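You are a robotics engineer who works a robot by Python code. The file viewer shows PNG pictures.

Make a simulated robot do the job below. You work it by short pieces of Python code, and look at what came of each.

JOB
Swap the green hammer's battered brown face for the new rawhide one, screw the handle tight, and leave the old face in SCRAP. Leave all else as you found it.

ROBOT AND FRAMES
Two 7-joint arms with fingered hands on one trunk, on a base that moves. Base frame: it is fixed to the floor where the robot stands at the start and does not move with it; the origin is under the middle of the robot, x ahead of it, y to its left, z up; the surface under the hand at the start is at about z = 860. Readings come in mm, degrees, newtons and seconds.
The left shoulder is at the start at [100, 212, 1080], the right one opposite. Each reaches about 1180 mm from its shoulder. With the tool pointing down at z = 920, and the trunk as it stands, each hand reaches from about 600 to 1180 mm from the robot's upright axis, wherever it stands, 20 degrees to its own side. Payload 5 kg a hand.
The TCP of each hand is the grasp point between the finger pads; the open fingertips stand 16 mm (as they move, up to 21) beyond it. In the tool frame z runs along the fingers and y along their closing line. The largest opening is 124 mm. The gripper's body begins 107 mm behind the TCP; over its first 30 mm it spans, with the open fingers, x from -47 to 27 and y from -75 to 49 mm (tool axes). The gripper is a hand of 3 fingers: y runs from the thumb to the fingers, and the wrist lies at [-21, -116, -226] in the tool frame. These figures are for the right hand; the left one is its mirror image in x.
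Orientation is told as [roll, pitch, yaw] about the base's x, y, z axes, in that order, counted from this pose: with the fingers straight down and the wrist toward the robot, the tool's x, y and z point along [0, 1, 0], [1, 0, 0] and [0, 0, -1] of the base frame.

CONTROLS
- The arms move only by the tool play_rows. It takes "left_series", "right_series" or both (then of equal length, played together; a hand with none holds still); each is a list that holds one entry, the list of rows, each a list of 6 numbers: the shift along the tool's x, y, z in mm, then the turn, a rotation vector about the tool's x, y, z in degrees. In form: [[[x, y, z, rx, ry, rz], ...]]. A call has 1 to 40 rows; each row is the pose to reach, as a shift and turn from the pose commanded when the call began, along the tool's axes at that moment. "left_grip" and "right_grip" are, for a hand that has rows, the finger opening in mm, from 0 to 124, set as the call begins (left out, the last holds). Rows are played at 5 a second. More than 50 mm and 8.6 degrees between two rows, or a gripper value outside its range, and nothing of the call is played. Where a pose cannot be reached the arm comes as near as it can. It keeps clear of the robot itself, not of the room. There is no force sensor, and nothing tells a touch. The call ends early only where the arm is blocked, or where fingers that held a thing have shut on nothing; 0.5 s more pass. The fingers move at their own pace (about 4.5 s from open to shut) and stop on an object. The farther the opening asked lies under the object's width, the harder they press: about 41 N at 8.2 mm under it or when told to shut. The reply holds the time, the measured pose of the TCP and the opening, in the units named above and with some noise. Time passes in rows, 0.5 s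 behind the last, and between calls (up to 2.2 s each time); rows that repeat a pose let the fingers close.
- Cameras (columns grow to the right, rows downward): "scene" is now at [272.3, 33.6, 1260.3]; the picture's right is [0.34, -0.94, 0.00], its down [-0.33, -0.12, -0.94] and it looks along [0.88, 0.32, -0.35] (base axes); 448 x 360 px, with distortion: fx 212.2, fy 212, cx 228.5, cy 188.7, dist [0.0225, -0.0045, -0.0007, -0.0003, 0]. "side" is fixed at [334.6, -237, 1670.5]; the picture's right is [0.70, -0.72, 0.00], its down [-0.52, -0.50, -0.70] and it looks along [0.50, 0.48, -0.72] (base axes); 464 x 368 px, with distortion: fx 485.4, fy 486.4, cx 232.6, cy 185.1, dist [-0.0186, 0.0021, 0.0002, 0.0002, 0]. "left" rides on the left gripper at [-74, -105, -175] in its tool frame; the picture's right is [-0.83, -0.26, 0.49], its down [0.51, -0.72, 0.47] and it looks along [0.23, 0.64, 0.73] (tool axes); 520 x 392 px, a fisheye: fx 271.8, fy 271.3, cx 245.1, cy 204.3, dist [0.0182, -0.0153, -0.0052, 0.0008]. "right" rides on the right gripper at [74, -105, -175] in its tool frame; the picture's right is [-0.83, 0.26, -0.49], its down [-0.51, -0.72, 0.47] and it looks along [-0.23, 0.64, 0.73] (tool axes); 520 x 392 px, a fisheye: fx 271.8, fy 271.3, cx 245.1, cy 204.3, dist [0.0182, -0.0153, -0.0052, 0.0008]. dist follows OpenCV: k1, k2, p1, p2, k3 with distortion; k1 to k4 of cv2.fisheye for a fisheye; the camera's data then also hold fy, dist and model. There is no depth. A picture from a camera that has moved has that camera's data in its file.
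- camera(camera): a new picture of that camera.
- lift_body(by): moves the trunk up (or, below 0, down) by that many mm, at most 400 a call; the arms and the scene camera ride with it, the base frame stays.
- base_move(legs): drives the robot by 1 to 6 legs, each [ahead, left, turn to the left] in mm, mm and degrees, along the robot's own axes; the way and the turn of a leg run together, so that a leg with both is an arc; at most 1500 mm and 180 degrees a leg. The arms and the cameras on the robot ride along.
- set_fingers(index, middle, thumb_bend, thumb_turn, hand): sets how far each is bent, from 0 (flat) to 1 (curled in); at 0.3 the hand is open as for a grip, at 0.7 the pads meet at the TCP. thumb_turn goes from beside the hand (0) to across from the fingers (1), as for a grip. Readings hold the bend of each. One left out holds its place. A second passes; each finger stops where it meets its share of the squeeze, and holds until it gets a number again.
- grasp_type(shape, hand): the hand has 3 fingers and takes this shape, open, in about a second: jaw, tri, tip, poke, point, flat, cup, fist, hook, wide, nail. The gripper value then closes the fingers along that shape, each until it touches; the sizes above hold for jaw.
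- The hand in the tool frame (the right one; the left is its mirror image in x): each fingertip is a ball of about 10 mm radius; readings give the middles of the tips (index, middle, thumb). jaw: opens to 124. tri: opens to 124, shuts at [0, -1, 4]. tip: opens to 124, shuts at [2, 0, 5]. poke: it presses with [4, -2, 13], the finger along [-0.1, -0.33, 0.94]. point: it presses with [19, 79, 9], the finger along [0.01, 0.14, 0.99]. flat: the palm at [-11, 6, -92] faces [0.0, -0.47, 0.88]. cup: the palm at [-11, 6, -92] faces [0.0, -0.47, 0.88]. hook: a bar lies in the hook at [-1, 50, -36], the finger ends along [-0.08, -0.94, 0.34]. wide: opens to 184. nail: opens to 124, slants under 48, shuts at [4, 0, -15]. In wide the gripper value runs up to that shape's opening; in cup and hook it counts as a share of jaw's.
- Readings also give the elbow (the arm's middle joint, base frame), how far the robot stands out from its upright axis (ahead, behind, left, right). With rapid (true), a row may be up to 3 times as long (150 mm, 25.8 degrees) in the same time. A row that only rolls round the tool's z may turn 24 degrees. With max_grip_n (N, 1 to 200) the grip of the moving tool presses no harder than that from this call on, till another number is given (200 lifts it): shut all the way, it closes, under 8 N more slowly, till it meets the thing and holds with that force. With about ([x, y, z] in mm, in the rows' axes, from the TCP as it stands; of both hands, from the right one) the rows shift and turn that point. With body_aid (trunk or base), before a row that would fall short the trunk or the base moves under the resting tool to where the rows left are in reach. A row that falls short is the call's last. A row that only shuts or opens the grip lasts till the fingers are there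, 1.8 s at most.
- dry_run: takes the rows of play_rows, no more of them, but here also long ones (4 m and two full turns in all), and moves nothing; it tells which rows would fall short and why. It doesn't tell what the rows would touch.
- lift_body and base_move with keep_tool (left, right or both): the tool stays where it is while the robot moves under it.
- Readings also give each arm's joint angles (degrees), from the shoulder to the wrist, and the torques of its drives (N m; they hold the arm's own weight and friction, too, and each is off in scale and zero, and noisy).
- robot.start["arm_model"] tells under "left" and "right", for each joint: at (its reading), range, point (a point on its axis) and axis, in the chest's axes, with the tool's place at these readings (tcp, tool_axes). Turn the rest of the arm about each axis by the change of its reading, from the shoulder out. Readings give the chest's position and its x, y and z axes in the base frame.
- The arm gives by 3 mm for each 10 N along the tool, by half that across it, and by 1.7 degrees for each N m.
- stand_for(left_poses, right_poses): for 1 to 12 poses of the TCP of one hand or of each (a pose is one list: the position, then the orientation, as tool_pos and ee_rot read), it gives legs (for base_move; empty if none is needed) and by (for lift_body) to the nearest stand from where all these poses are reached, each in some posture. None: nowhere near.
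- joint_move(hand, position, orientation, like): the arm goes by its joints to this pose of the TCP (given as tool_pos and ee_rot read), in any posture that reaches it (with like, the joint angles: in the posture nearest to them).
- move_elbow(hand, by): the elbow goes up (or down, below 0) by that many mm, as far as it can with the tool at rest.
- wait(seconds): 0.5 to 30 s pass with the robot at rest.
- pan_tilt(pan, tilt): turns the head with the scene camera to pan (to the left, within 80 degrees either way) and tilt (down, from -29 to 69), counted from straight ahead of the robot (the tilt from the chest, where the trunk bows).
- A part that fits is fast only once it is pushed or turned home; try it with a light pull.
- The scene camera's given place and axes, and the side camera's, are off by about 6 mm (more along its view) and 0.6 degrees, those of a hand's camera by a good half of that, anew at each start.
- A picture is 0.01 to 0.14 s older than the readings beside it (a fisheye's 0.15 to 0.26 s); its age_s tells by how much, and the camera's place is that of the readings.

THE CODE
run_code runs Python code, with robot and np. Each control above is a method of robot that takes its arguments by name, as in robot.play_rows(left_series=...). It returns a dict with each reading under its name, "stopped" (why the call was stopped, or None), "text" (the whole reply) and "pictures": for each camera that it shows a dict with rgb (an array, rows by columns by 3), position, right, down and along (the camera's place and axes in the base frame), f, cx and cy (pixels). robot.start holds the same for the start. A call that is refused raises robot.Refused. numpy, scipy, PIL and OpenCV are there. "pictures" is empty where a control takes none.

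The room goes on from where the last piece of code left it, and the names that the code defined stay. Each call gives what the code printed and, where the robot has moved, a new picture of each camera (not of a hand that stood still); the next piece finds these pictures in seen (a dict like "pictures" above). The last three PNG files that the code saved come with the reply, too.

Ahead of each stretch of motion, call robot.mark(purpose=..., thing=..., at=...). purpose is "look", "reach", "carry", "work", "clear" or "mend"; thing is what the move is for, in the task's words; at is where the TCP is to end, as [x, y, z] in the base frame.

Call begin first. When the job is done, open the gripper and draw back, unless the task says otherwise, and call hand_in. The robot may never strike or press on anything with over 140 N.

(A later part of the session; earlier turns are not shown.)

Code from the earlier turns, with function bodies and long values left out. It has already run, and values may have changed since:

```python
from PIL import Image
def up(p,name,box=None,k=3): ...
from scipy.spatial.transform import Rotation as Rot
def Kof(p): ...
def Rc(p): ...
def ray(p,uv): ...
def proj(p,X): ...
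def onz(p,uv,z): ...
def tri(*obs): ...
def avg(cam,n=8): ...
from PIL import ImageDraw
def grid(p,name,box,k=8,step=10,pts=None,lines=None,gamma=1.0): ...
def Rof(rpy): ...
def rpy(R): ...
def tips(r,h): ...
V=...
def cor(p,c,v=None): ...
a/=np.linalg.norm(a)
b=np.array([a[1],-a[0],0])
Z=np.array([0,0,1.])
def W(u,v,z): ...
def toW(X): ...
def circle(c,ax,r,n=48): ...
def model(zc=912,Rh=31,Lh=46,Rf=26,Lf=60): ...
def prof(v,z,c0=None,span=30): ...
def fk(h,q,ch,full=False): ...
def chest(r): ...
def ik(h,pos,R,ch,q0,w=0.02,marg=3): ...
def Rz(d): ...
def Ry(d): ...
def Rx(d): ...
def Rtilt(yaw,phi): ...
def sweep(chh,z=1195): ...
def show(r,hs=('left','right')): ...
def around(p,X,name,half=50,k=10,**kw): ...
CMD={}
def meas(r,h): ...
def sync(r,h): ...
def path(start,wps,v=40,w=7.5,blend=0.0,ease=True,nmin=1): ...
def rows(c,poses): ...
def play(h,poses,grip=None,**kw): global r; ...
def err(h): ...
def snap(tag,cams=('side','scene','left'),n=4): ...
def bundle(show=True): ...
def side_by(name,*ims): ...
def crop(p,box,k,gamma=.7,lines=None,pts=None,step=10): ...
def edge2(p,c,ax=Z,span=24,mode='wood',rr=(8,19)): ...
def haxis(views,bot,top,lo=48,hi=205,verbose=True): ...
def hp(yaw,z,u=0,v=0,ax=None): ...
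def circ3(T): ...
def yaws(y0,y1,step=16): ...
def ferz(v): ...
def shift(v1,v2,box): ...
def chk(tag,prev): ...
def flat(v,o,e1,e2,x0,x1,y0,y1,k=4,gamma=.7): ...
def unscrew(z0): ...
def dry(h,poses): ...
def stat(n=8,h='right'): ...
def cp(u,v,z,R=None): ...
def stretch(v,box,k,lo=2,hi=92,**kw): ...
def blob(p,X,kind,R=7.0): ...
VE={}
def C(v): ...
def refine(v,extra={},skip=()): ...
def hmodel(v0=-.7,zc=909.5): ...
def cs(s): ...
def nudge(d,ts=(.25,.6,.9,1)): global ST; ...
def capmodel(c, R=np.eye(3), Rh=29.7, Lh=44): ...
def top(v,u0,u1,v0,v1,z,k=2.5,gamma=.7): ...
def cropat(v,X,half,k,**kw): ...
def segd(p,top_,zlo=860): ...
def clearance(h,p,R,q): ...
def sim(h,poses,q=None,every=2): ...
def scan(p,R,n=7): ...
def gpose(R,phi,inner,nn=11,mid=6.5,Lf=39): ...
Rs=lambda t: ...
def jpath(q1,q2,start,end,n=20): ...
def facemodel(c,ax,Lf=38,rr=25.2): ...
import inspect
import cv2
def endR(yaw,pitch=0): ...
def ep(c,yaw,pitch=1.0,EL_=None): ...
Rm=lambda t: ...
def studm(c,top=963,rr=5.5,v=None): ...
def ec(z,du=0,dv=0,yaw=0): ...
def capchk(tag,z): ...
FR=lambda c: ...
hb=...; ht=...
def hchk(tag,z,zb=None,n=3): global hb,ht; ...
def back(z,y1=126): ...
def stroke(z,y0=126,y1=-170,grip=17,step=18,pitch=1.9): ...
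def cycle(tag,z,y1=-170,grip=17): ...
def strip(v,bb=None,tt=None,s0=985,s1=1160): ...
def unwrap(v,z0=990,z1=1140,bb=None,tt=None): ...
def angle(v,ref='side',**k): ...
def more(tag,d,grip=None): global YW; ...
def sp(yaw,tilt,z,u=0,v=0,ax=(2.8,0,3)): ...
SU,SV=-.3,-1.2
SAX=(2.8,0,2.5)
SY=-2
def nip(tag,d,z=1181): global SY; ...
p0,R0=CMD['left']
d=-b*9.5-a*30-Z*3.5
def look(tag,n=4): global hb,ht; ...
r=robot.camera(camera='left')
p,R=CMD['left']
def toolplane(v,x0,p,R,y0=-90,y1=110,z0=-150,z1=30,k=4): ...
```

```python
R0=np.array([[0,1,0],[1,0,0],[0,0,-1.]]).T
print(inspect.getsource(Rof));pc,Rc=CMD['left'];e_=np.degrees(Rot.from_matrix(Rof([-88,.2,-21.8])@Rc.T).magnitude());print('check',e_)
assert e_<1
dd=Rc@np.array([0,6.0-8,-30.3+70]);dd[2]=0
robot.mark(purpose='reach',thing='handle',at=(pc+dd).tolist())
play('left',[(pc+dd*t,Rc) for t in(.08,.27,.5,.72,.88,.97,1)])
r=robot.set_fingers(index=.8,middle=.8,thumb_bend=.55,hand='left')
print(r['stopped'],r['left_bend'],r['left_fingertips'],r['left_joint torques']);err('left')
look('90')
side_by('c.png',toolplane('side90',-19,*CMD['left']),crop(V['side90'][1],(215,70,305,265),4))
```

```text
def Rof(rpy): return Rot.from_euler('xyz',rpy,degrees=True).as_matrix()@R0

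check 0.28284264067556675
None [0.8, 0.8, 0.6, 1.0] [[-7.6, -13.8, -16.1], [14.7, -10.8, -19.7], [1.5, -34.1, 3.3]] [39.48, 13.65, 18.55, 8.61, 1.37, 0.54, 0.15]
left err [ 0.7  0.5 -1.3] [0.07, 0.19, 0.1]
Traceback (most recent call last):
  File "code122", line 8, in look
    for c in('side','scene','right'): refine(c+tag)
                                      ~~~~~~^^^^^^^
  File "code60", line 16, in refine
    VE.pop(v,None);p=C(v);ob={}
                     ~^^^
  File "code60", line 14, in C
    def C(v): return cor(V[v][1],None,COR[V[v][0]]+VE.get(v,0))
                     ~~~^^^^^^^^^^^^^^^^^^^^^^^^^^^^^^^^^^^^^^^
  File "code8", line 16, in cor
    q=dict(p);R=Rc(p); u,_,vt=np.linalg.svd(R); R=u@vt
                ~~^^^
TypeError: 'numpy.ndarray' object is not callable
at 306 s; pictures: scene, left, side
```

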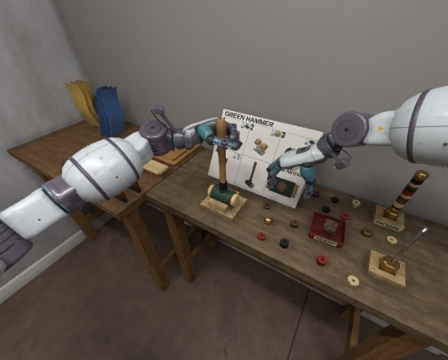

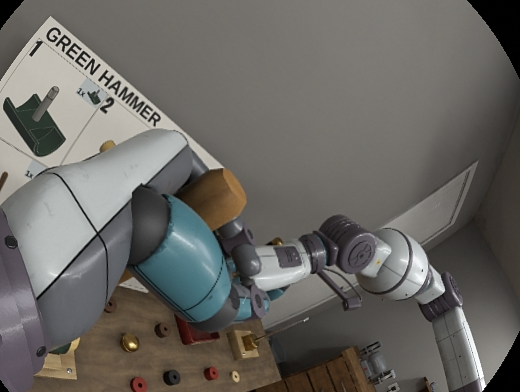

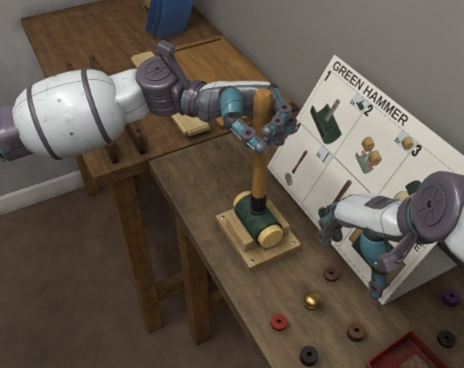

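```python
import linecache
src=''.join(linecache.getlines('code8'));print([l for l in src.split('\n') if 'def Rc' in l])
line=[l for l in src.split('\n') if l.startswith('def Rc')]
if line: exec(line[0],globals())
else: print(inspect.getsource(cor))
look('90')
side_by('c.png',toolplane('side90',-19,*CMD['left']),crop(V['side90'][1],(215,70,305,265),4))
```

```text
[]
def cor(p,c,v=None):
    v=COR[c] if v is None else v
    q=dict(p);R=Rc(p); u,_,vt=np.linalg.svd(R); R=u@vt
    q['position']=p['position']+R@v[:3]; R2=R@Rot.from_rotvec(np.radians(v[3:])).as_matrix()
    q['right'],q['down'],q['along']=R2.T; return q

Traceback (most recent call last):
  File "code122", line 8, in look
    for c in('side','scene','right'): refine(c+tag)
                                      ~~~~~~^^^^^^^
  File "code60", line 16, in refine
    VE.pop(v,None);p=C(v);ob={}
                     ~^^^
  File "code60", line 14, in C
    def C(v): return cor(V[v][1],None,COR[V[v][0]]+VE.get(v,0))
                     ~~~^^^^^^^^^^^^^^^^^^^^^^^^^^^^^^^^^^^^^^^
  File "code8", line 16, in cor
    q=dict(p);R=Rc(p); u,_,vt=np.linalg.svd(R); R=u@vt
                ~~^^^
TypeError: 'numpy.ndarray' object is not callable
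at 306 s; pictures: none, as the robot has not moved
```

```python
def Rc(p): return np.c_[p['right'],p['down'],p['along']].astype(float)
look('90')
side_by('c.png',toolplane('side90',-19,*CMD['left']),crop(V['side90'][1],(215,70,305,265),4))
```

```text
side90 ['sNL', 'sNR', 'sFR'] [0.07, -0.17, 0.06, 0.09, 0.05, 0.02] res [ 0.   0.  -0.  -0.1 -0.   0.1]
scene90 ['sNL'] [0.18, -0.24, 0.04, 0.12, 0.1, 0.01] res [ 0.1 -0.1]
right90 ['sNR', 'sFR'] [0.1, 0.12, -0.3, -0.03, 0.02, -0.01] res [-0.2 -0.1  0.2  0.1]
{'right90': (16, -0.01), 'scene90': (16, -0.08), 'side90': (13, 0.16)} bot [ -1.2  -0.3 948. ] top [  -0.7   -0.2 1183. ]
ferz 197.7 angle (-2, np.float64(0.18))
handle in tool [ -1.6   8.4 -68.1]
at 306 s; pictures: c.png
```

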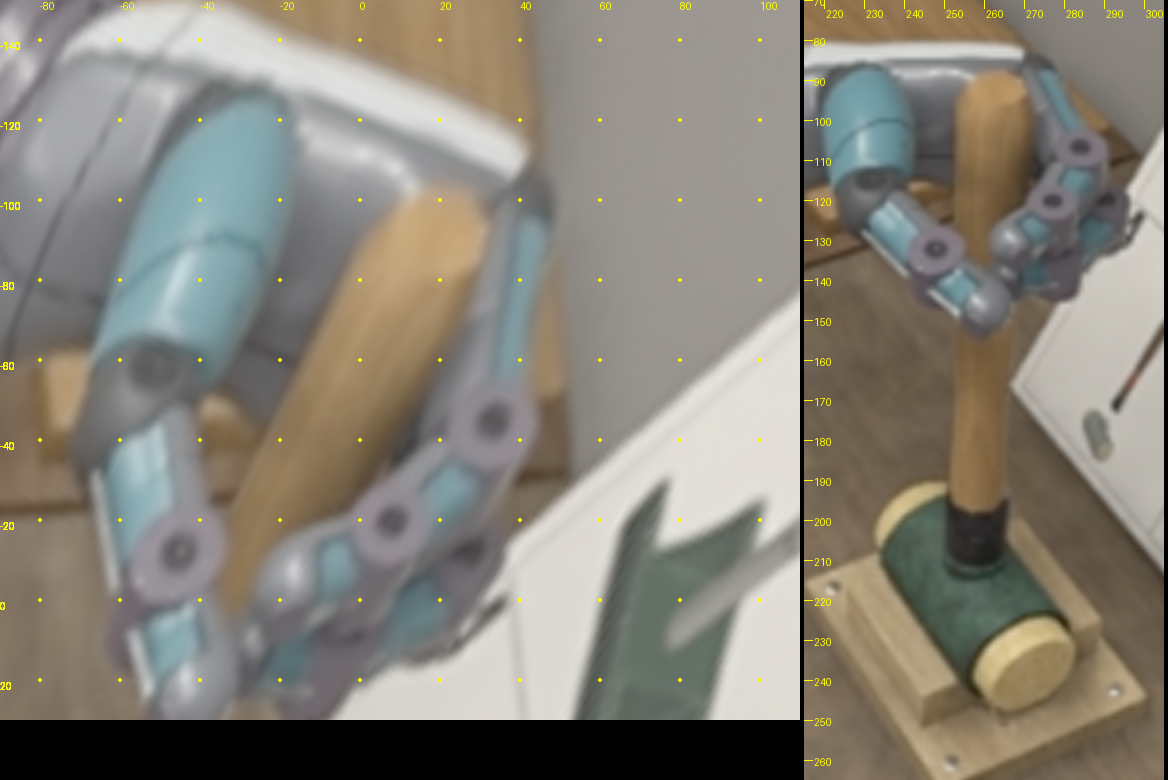

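```python
r=robot.set_fingers(index=1,middle=1,hand='left')
print(r['stopped'],r['left_bend'],r['left_fingertips'],r['left_joint torques']);err('left')
look('91')
side_by('c.png',toolplane('side91',-19,*CMD['left']),crop(V['side91'][1],(215,70,305,265),4),crop(V['left91'][1],(150,140,290,300),5,gamma=.6))
```

```text
None [0.86, 0.95, 0.41, 1.0] [[-6.1, -22.9, -32.5], [14.0, -18.2, -58.2], [1.7, -33.2, 2.8]] [38.03, 15.81, 18.76, 9.72, 1.27, 0.59, 0.06]
left err [ 0.7  0.2 -1.2] [0.11, 0.28, -0.0]
side91 ['sNL', 'sNR', 'sFR'] [0.07, -0.16, 0.05, 0.09, 0.05, 0.02] res [ 0.  -0.  -0.  -0.1  0.   0.1]
scene91 ['sNL', 'sNR'] [0.1, -0.26, 0.1, 0.13, 0.07, 0.02] res [ 0.2 -0.  -0.2 -0.1]
right91 ['sNR', 'sFR'] [0.1, 0.13, -0.26, -0.03, 0.02, -0.01] res [-0.2 -0.1  0.2  0.1]
{'right91': (15, 0.05), 'scene91': (15, -0.04), 'side91': (9, -0.05)} bot [ -1.1   0.4 948. ] top [  -2.7   -0.6 1183. ]
ferz 197.85 angle (4, np.float64(0.35))
handle in tool [ -1.5   6.2 -67.9]
at 307 s; pictures: scene, left, side, c.png
```

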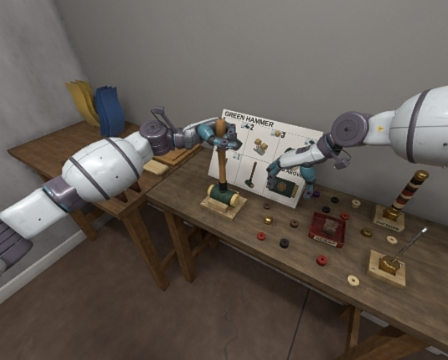

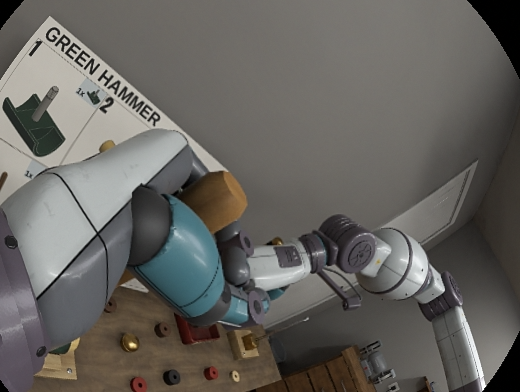

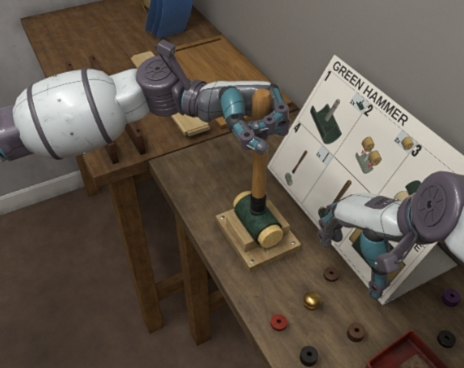

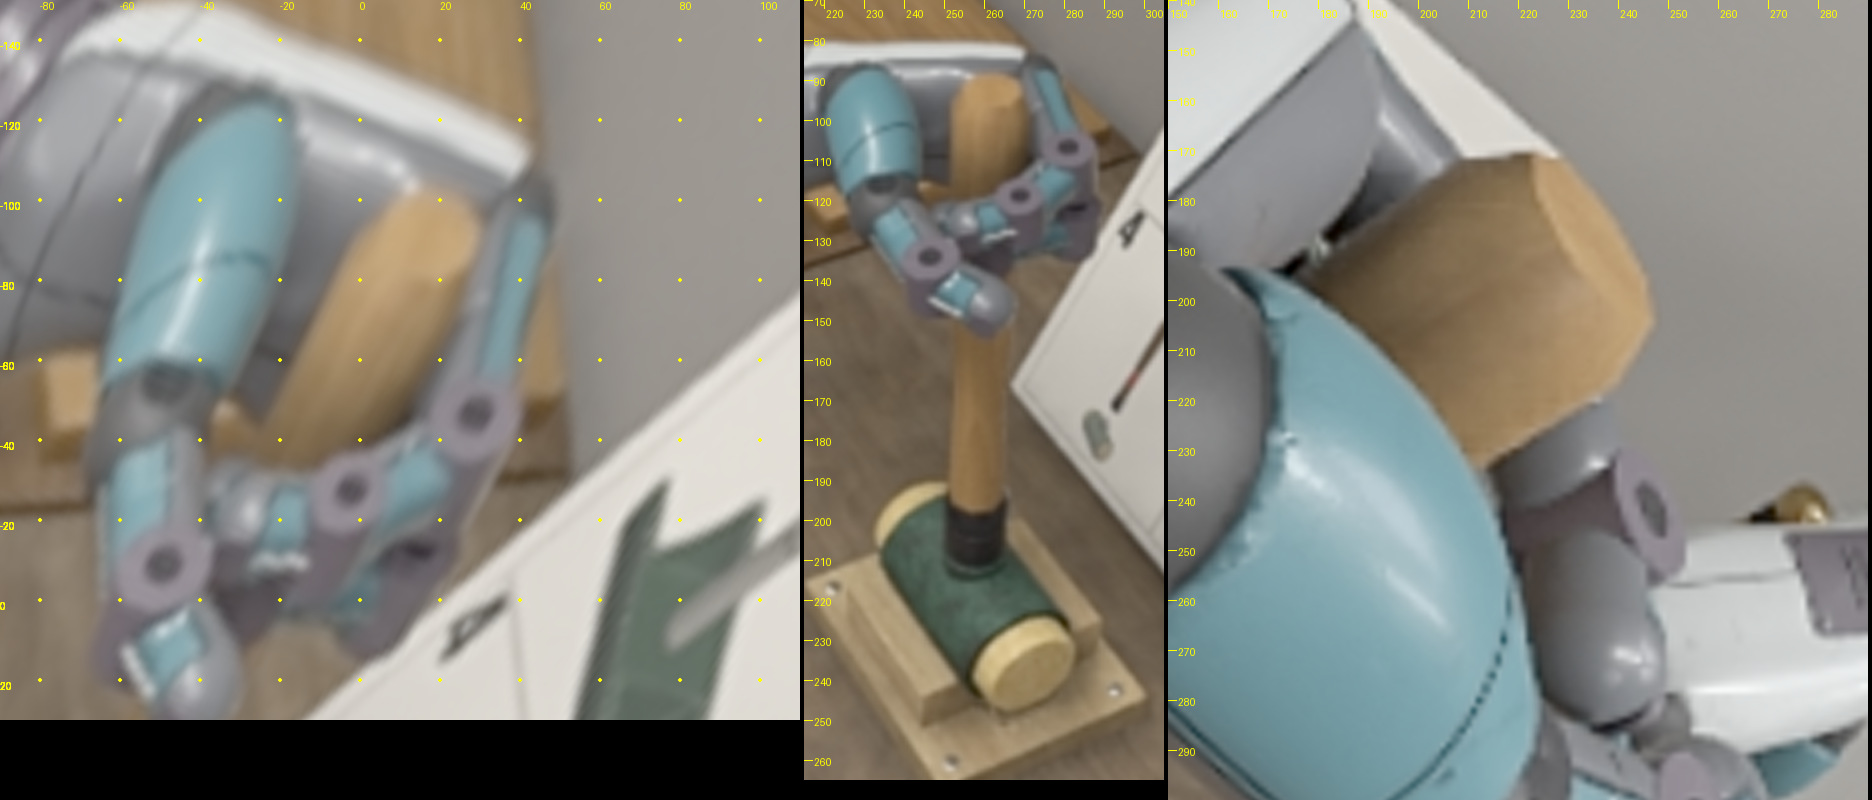

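```python
def angle2(v,ref='side',z1=1075,**k):
    A_=unwrap(ref,z1=z1);B_=unwrap(v,z1=z1,**k);best=[]
    for s in range(-45,46):
        a_=A_[:,10+max(0,-s):111-max(0,s)];b_=B_[:,10+max(0,s):111-max(0,-s)];best.append(np.corrcoef(a_.ravel(),b_.ravel())[0,1])
    return int(np.argmax(best))-45,round(float(max(best)),2)
print({v:angle2(v) for v in('side4','side84','side86','side87','side89','side90','side91')})
HT=np.array([-1.5,6.2,-67.9])
def wrapturn(tag,deg,shift_=np.zeros(3)):
    pp_,RR_=CMD['left'];c_=pp_+RR_@HT
    PS=[(c_+shift_*y/deg-Rz(-y)@RR_@HT,Rz(-y)@RR_) for y in yaws(0,deg,4)]
    robot.mark(purpose='work',thing='handle',at=PS[-1][0].tolist())
    play('left',PS)
    print(r['left_bend'],r['left_fingertips'],r['left_joint angles'],r['left_joint torques']);err('left')
    look(tag);print('angle2',angle2('side'+tag,bb=hb,tt=ht))
wrapturn('92',15,b*1.5-Z*1.5)
side_by('c.png',crop(V['side92'][1],(215,70,305,265),4),*[crop(V[v][1],(150,140,290,300),5,gamma=.6) for v in('left91','left92')])
```

```text
{'side4': (0, 0.98), 'side84': (16, 0.86), 'side86': (4, 0.85), 'side87': (3, 0.88), 'side89': (5, 0.87), 'side90': (4, 0.67), 'side91': (-1, 0.56)}
[0.85, 0.98, 0.42, 1.0] [[-5.9, -22.1, -31.5], [13.0, -11.7, -66.5], [1.7, -33.2, 2.8]] [65.5, 43.9, -44.3, 82.2, 143.4, -66.1, 10.2] [40.55, 13.66, 17.39, 6.7, 1.18, 0.88, -0.38]
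left err [ 0.4 -2.3 -0.5] [0.32, 0.76, 0.4]
side92 ['sNL', 'sNR', 'sFR'] [0.07, -0.16, 0.06, 0.09, 0.05, 0.02] res [ 0.   0.  -0.  -0.1 -0.   0.1]
scene92 ['sNL', 'sNR'] [0.12, -0.24, 0.08, 0.13, 0.08, 0.01] res [ 0.2 -0.1 -0.1 -0. ]
right92 ['sNR', 'sFR'] [-0.05, 0.25, -0.07, -0.05, -0.01, -0.07] res [-0.1  0.1  0.1 -0.1]
{'right92': (16, 0.08), 'scene92': (14, 0.15), 'side92': (14, -0.12)} bot [ -0.7   0.1 948. ] top [   3.6    6.7 1183. ]
ferz 196.68 angle (5, np.float64(0.44))
handle in tool [ -2.2   7.5 -78.7]
angle2 (5, 0.54)
at 309 s; pictures: scene, left, side, c.png
```

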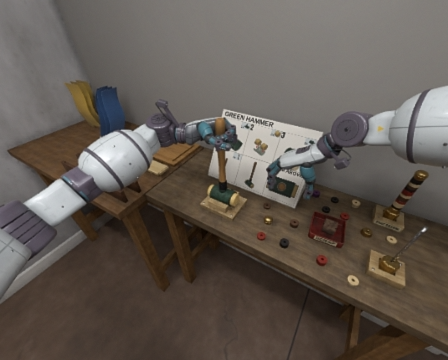

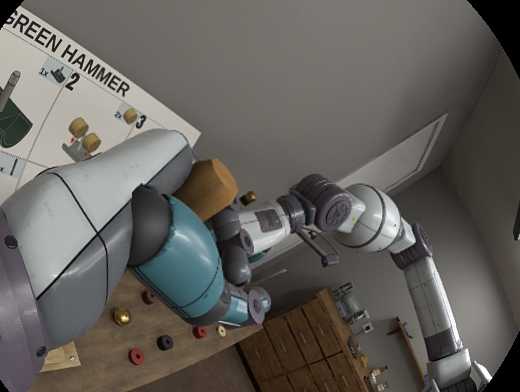

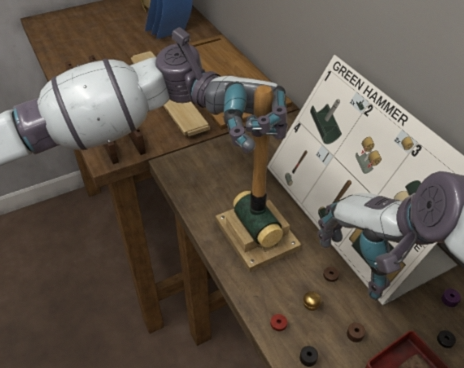

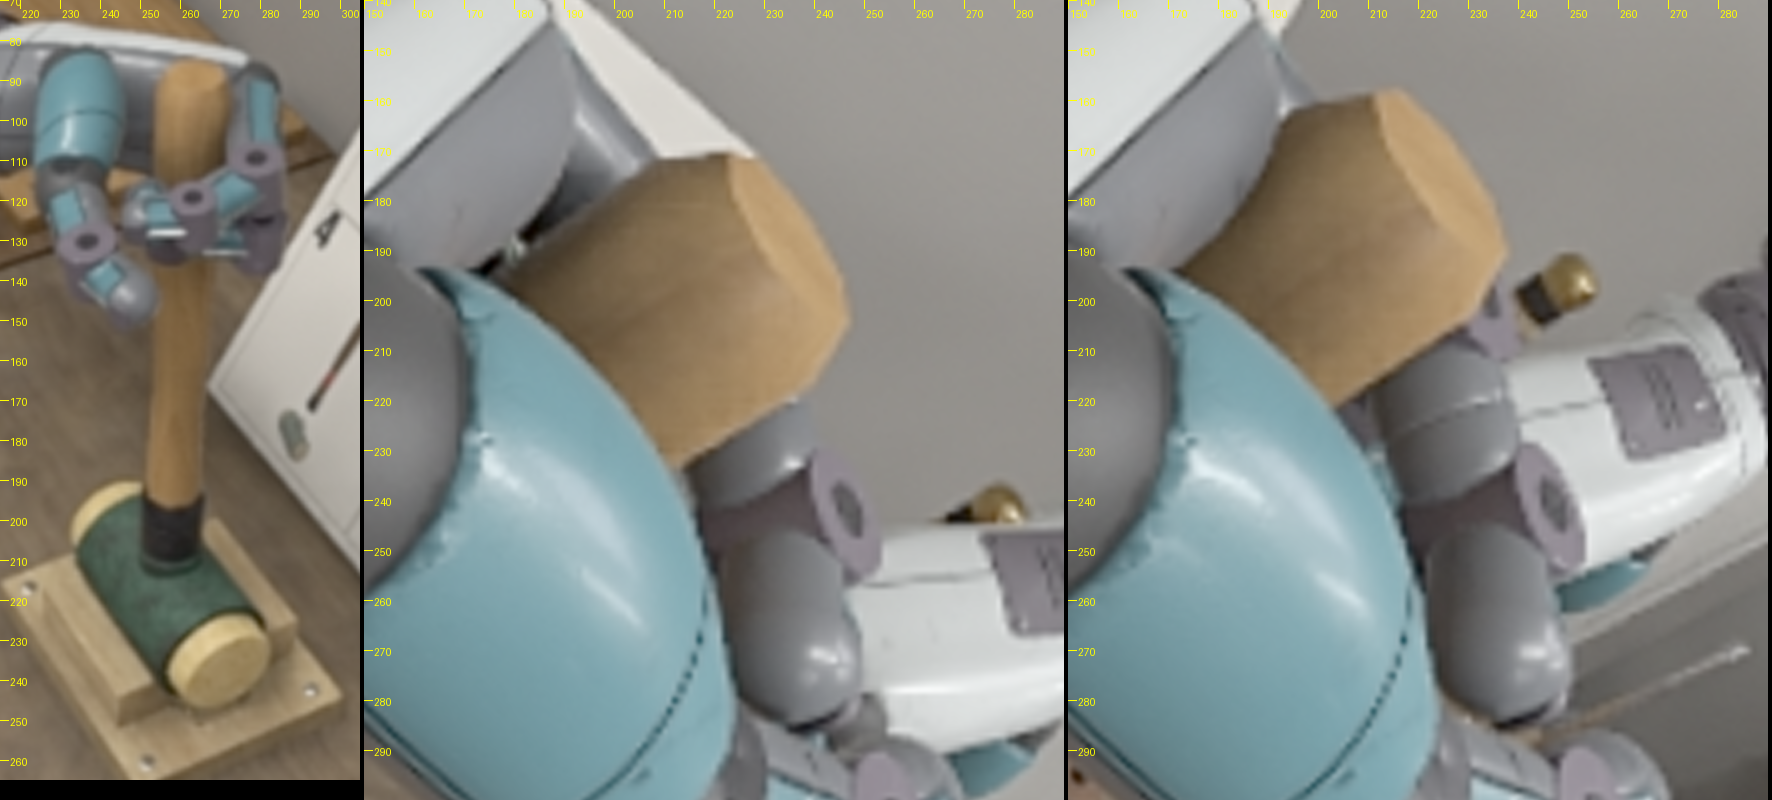

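```python
HT=np.array([-2.2,7.5,-78.7])
wrapturn('93',16,-b*3.2-a*6.5-Z*2.5)
side_by('c.png',crop(V['side93'][1],(215,70,305,265),4),*[crop(V[v][1],(150,140,290,300),5,gamma=.6) for v in('left92','left93')])
side_by('d.png',*[cv2.resize(np.repeat((unwrap(v,z1=1100)*2000+128).clip(0,255).astype(np.uint8)[...,None],3,2),None,fx=2.5,fy=2.5) for v in('side','side87','side89','side91','side92','side93')])
```

```text
[0.85, 1.0, 0.42, 1.0] [[-5.4, -21.7, -31.4], [16.9, -14.0, -69.3], [10.2, -32.1, 1.9]] [70.5, 38.9, -46.8, 72.3, 145.6, -85.1, 6.8] [42.41, 12.55, 14.33, 7.3, 0.69, 0.47, -0.48]
left err [-0.4 -1.8  1.5] [0.36, 0.02, 0.4]
side93 ['sNL', 'sNR', 'sFR'] [0.06, -0.17, 0.05, 0.09, 0.05, 0.03] res [ 0.   0.  -0.  -0.1  0.   0.1]
scene93 ['sNL', 'sNR'] [0.13, -0.28, 0.09, 0.14, 0.08, 0.01] res [ 0.2 -0.  -0.1 -0.1]
right93 ['sNR', 'sFR'] [-0.05, 0.2, -0.08, -0.04, -0.01, -0.05] res [-0.1  0.1  0.1 -0.1]
{'right93': (15, 0.0), 'side93': (14, -0.02), 'scene93': (17, -0.05)} bot [ -1.1  -0.7 948. ] top [   1.3    2.5 1183. ]
ferz 197.45 angle (4, np.float64(0.63))
handle in tool [ -2.    8.  -81.2]
angle2 (5, 0.8)
at 310 s; pictures: scene, left, side, c.png, d.png
```

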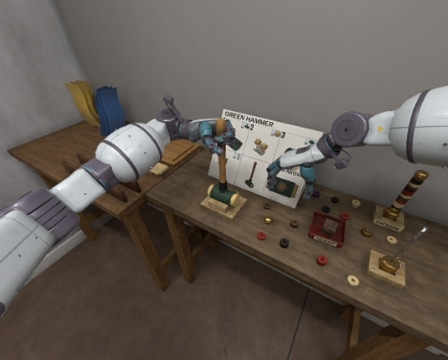

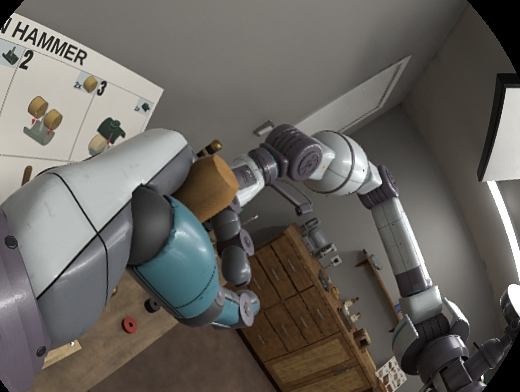

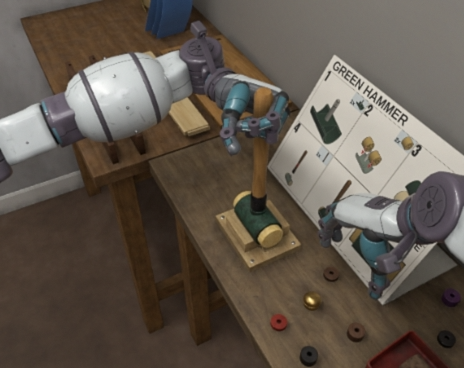

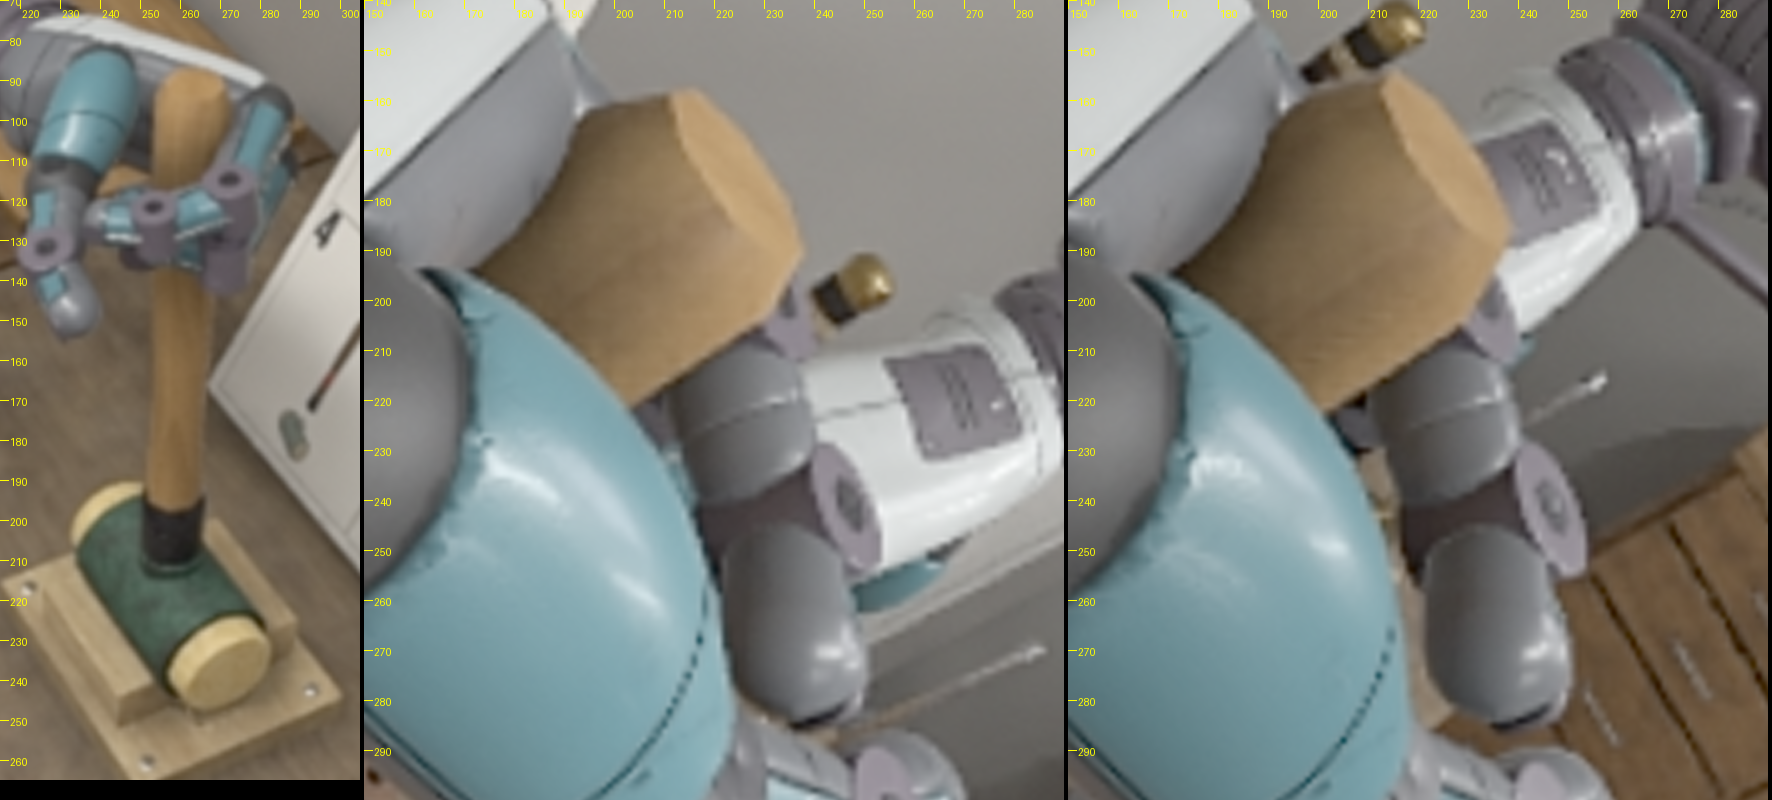

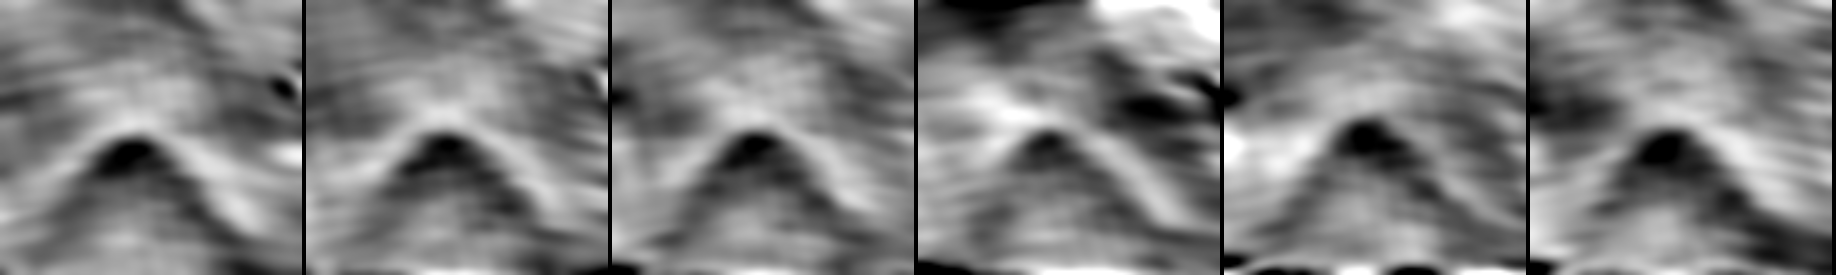

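```python
robot.mark(purpose='reach',thing='handle',at=CMD['left'][0].tolist())
r=robot.grasp_type(shape='hook',hand='left')
print(r['stopped'],r['left_width'],r['left_bend'],r['left_fingertips'])
pp_,RR_=CMD['left']
play('left',[(pp_-a*1.5-b*1,RR_)],grip=70)
print(r['stopped'],r['left_width'],r['left_bend'],r['left_fingertips'],r['left_joint torques']);err('left')
look('94')
side_by('c.png',toolplane('side94',-19,*CMD['left']),crop(V['side94'][1],(215,70,305,265),4),crop(V['left94'][1],(130,120,290,300),4,gamma=.6))
```

```text
None 39.7 [0.58, 0.51, 0.34, 0.17] [[-11.7, 42.9, -19.5], [15.8, 46.5, -12.0], [-70.1, 55.9, -53.2]]
None 31.7 [0.68, 0.72, 0.34, 0.13] [[-11.9, 35.8, -24.1], [14.4, 25.6, -24.3], [-68.1, 56.2, -51.1]] [36.85, 8.3, 10.68, 9.19, -0.19, -0.54, 0.13]
left err [1.9 1.  3.1] [-0.09, -1.2, 0.41]
side94 ['sNL', 'sNR', 'sFR'] [0.06, -0.17, 0.06, 0.09, 0.05, 0.04] res [ 0.1  0.  -0.1 -0.2  0.   0.1]
scene94 ['sNL', 'sNR'] [0.12, -0.26, 0.09, 0.14, 0.08, 0.01] res [ 0.2 -0.1 -0.1 -0. ]
right94 ['sNR', 'sFR'] [0.02, 0.12, -0.12, -0.03, 0.01, -0.02] res [-0.1  0.   0.1  0. ]
{'side94': (16, -0.07), 'scene94': (19, -0.13), 'right94': (14, 0.03)} bot [  0.2  -6.2 948. ] top [  11.2  -17.4 1183. ]
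ferz 197.61 angle (54, np.float64(0.2))
handle in tool [  0.4  28.3 -68.8]
at 313 s; pictures: scene, left, side, c.png
```

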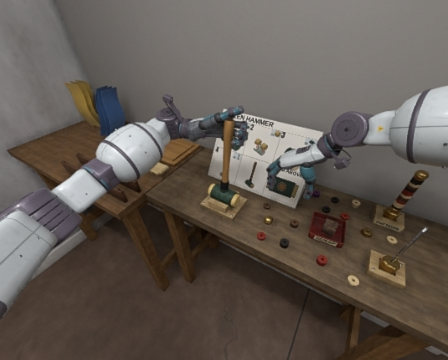

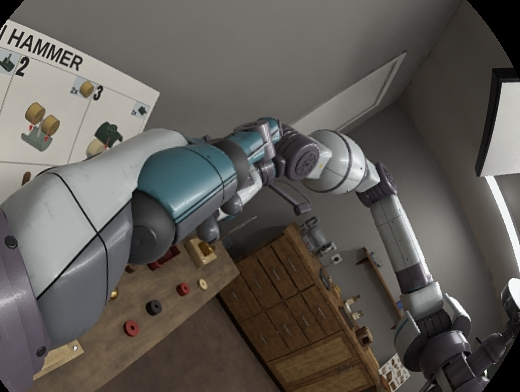

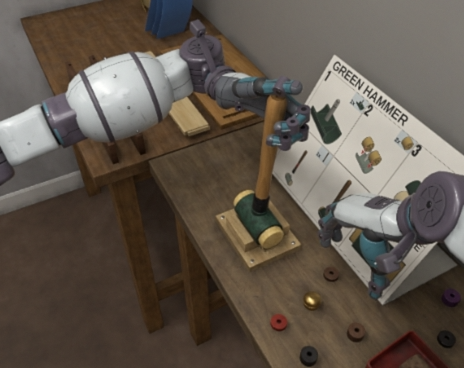

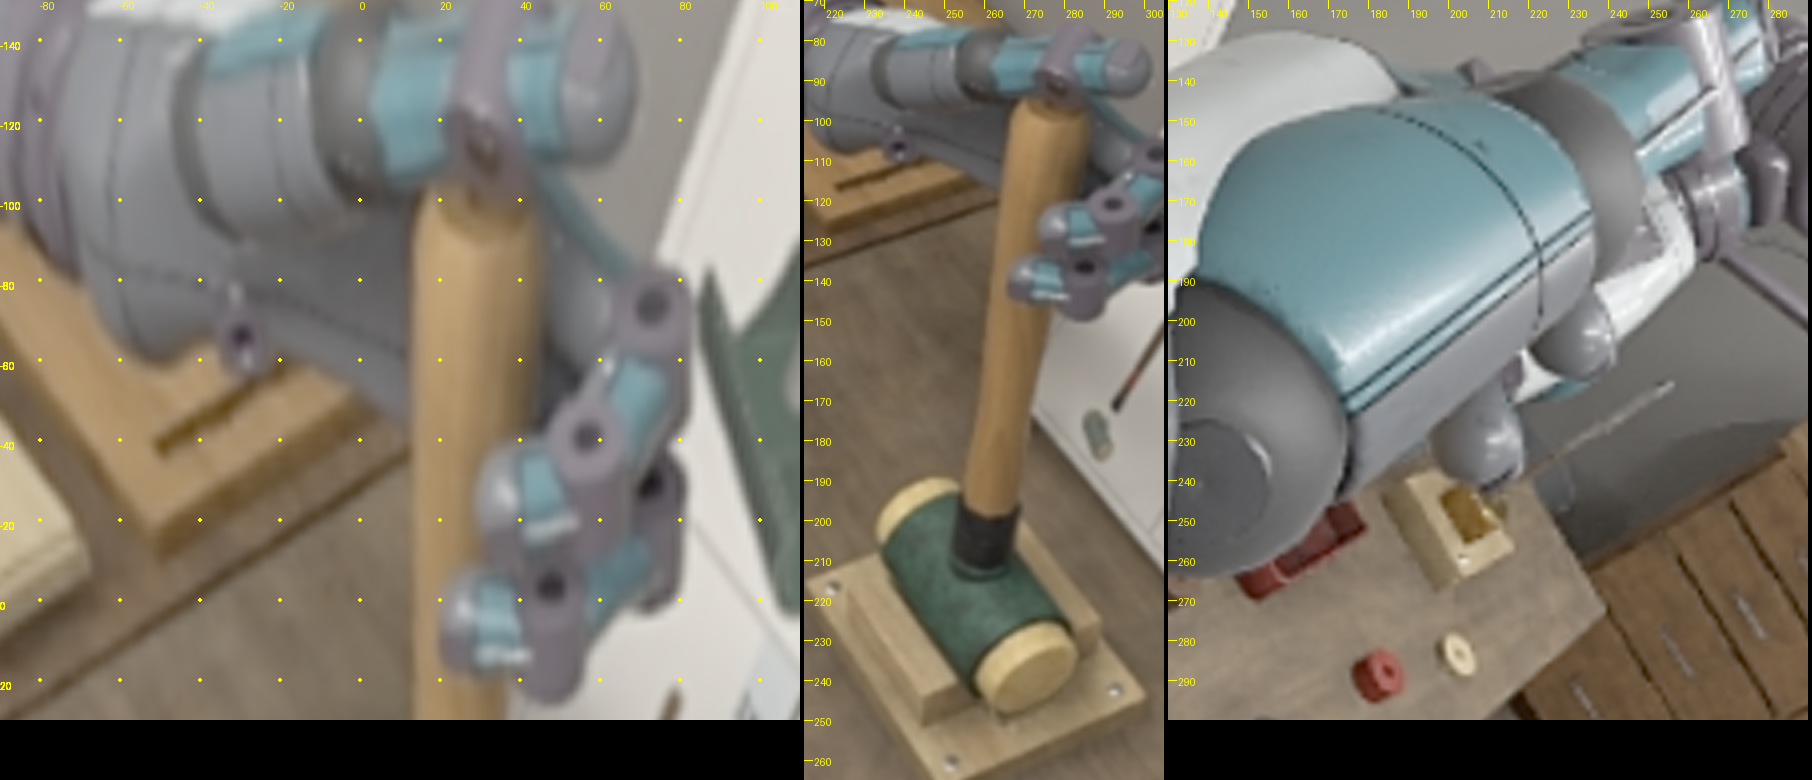

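```python
pp_,RR_=CMD['left'];dd=-b*11+a*17+Z*3
robot.mark(purpose='mend',thing='green hammer',at=(pp_+dd).tolist())
play('left',[(pp_+dd*t*np.array([1,1,t*t]),RR_) for t in(.06,.22,.45,.68,.86,.96,1)])
print(r['stopped'],r['left_width'],r['left_bend'],r['left_fingertips'],r['left_joint torques']);err('left')
look('95')
side_by('c.png',toolplane('side95',-19,*CMD['left']),crop(V['side95'][1],(215,70,305,265),4),cropat('scene95',W(0,0,1180),45,8,gamma=.6))
```

```text
None 19.2 [0.78, 0.82, 0.34, 0.13] [[-11.1, 20.5, -37.2], [13.3, 11.7, -40.7], [-65.9, 57.1, -50.6]] [40.09, 10.07, 13.39, 8.63, 0.67, -0.07, 0.12]
left err [2.6 1.5 1.7] [-0.38, -0.66, 0.1]
side95 ['sNL', 'sNR', 'sFR'] [0.07, -0.16, 0.06, 0.09, 0.05, 0.02] res [ 0.   0.  -0.  -0.1 -0.   0.1]
scene95 ['sNL', 'sNR'] [0.11, -0.27, 0.1, 0.14, 0.08, 0.01] res [ 0.2 -0.  -0.1 -0.1]
right95 ['sNR', 'sFR'] [-0.25, -0.11, -0.2, 0.02, -0.07, 0.02] res [-0.1 -0.1  0.   0.1]
{'side95': (15, 0.05), 'right95': (16, 0.0), 'scene95': (18, -0.01)} bot [ -1.7  -2.9 948. ] top [  -2.7   -1.4 1183. ]
ferz 198.56 angle (4, np.float64(0.74))
handle in tool [  1.   26.  -65.5]
at 315 s; pictures: scene, left, side, c.png
```

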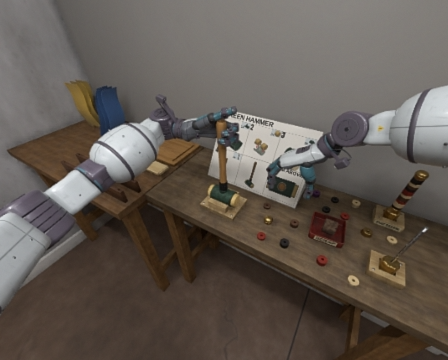

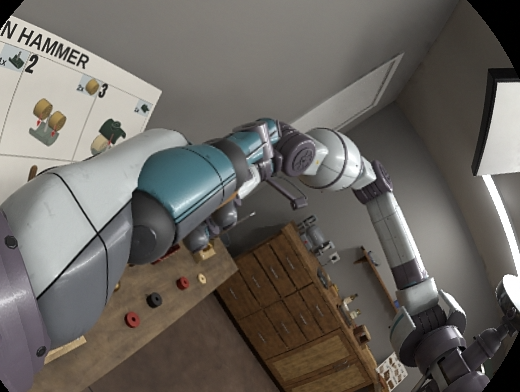

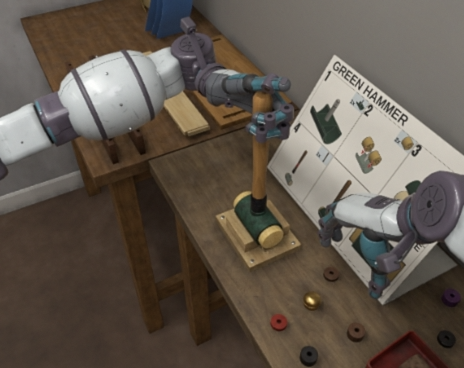

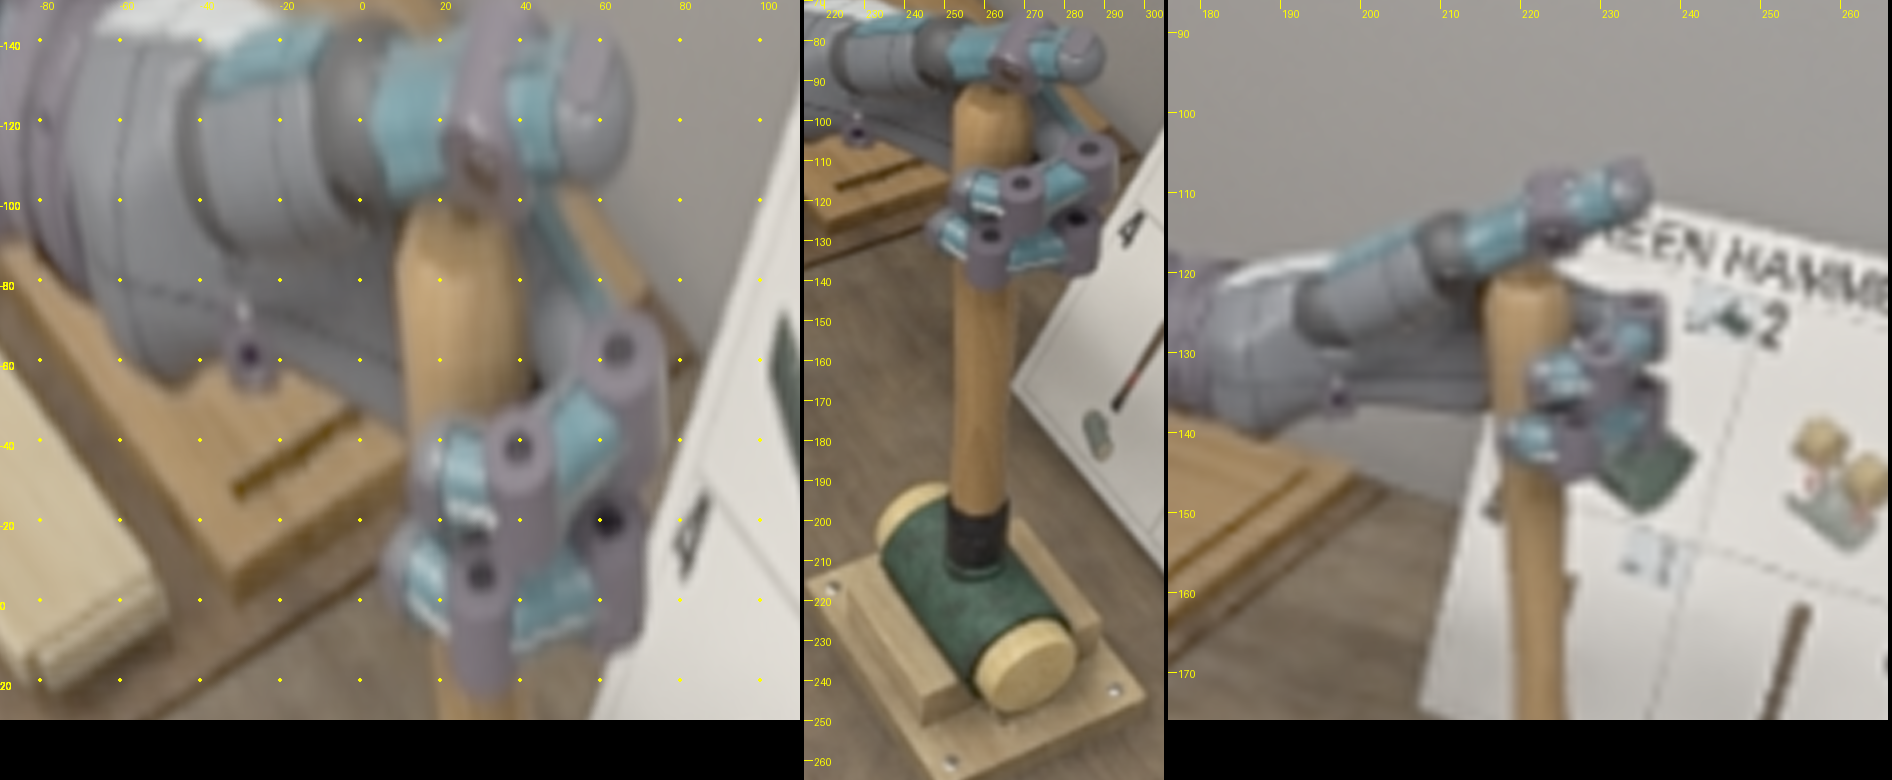

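```python
robot.mark(purpose='work',thing='handle',at=CMD['left'][0].tolist())
play('left',[CMD['left']],grip=0)
print(r['stopped'],r['left_width'],r['left_bend'],r['left_fingertips'],r['left_joint angles'],r['left_joint torques']);err('left')
look('96')
side_by('c.png',toolplane('side96',-19,*CMD['left']),crop(V['side96'][1],(215,70,305,265),4),cropat('scene96',W(0,0,1180),45,8,gamma=.6))
```

```text
None 12.2 [0.84, 0.88, 0.34, 0.13] [[-11.0, 11.5, -45.5], [13.8, 5.8, -48.6], [-68.1, 56.2, -50.5]] [69.2, 39.7, -44.4, 72.5, 145.7, -86.9, 6.6] [38.53, 12.55, 12.59, 7.9, 0.27, -0.5, -0.16]
left err [ 1.4 -0.8  1. ] [-0.64, -0.48, 0.3]
side96 ['sNL', 'sNR', 'sFR'] [0.07, -0.17, 0.05, 0.09, 0.05, 0.03] res [ 0.   0.  -0.  -0.1  0.   0.1]
scene96 ['sNL', 'sNR'] [0.15, -0.25, 0.08, 0.13, 0.09, 0.01] res [ 0.2 -0.1 -0.1 -0. ]
right96 ['sNR', 'sFR'] [-0.03, 0.11, -0.29, -0.03, -0.02, 0.03] res [-0.1 -0.2  0.1  0.2]
{'scene96': (16, -0.13), 'right96': (18, -0.01), 'side96': (14, 0.06)} bot [ -2.1  -2.6 948. ] top [  -5.1    0.6 1183. ]
ferz 198.53 angle (3, np.float64(0.76))
handle in tool [  0.1  22.2 -68. ]
at 316 s; pictures: scene, left, side, c.png
```

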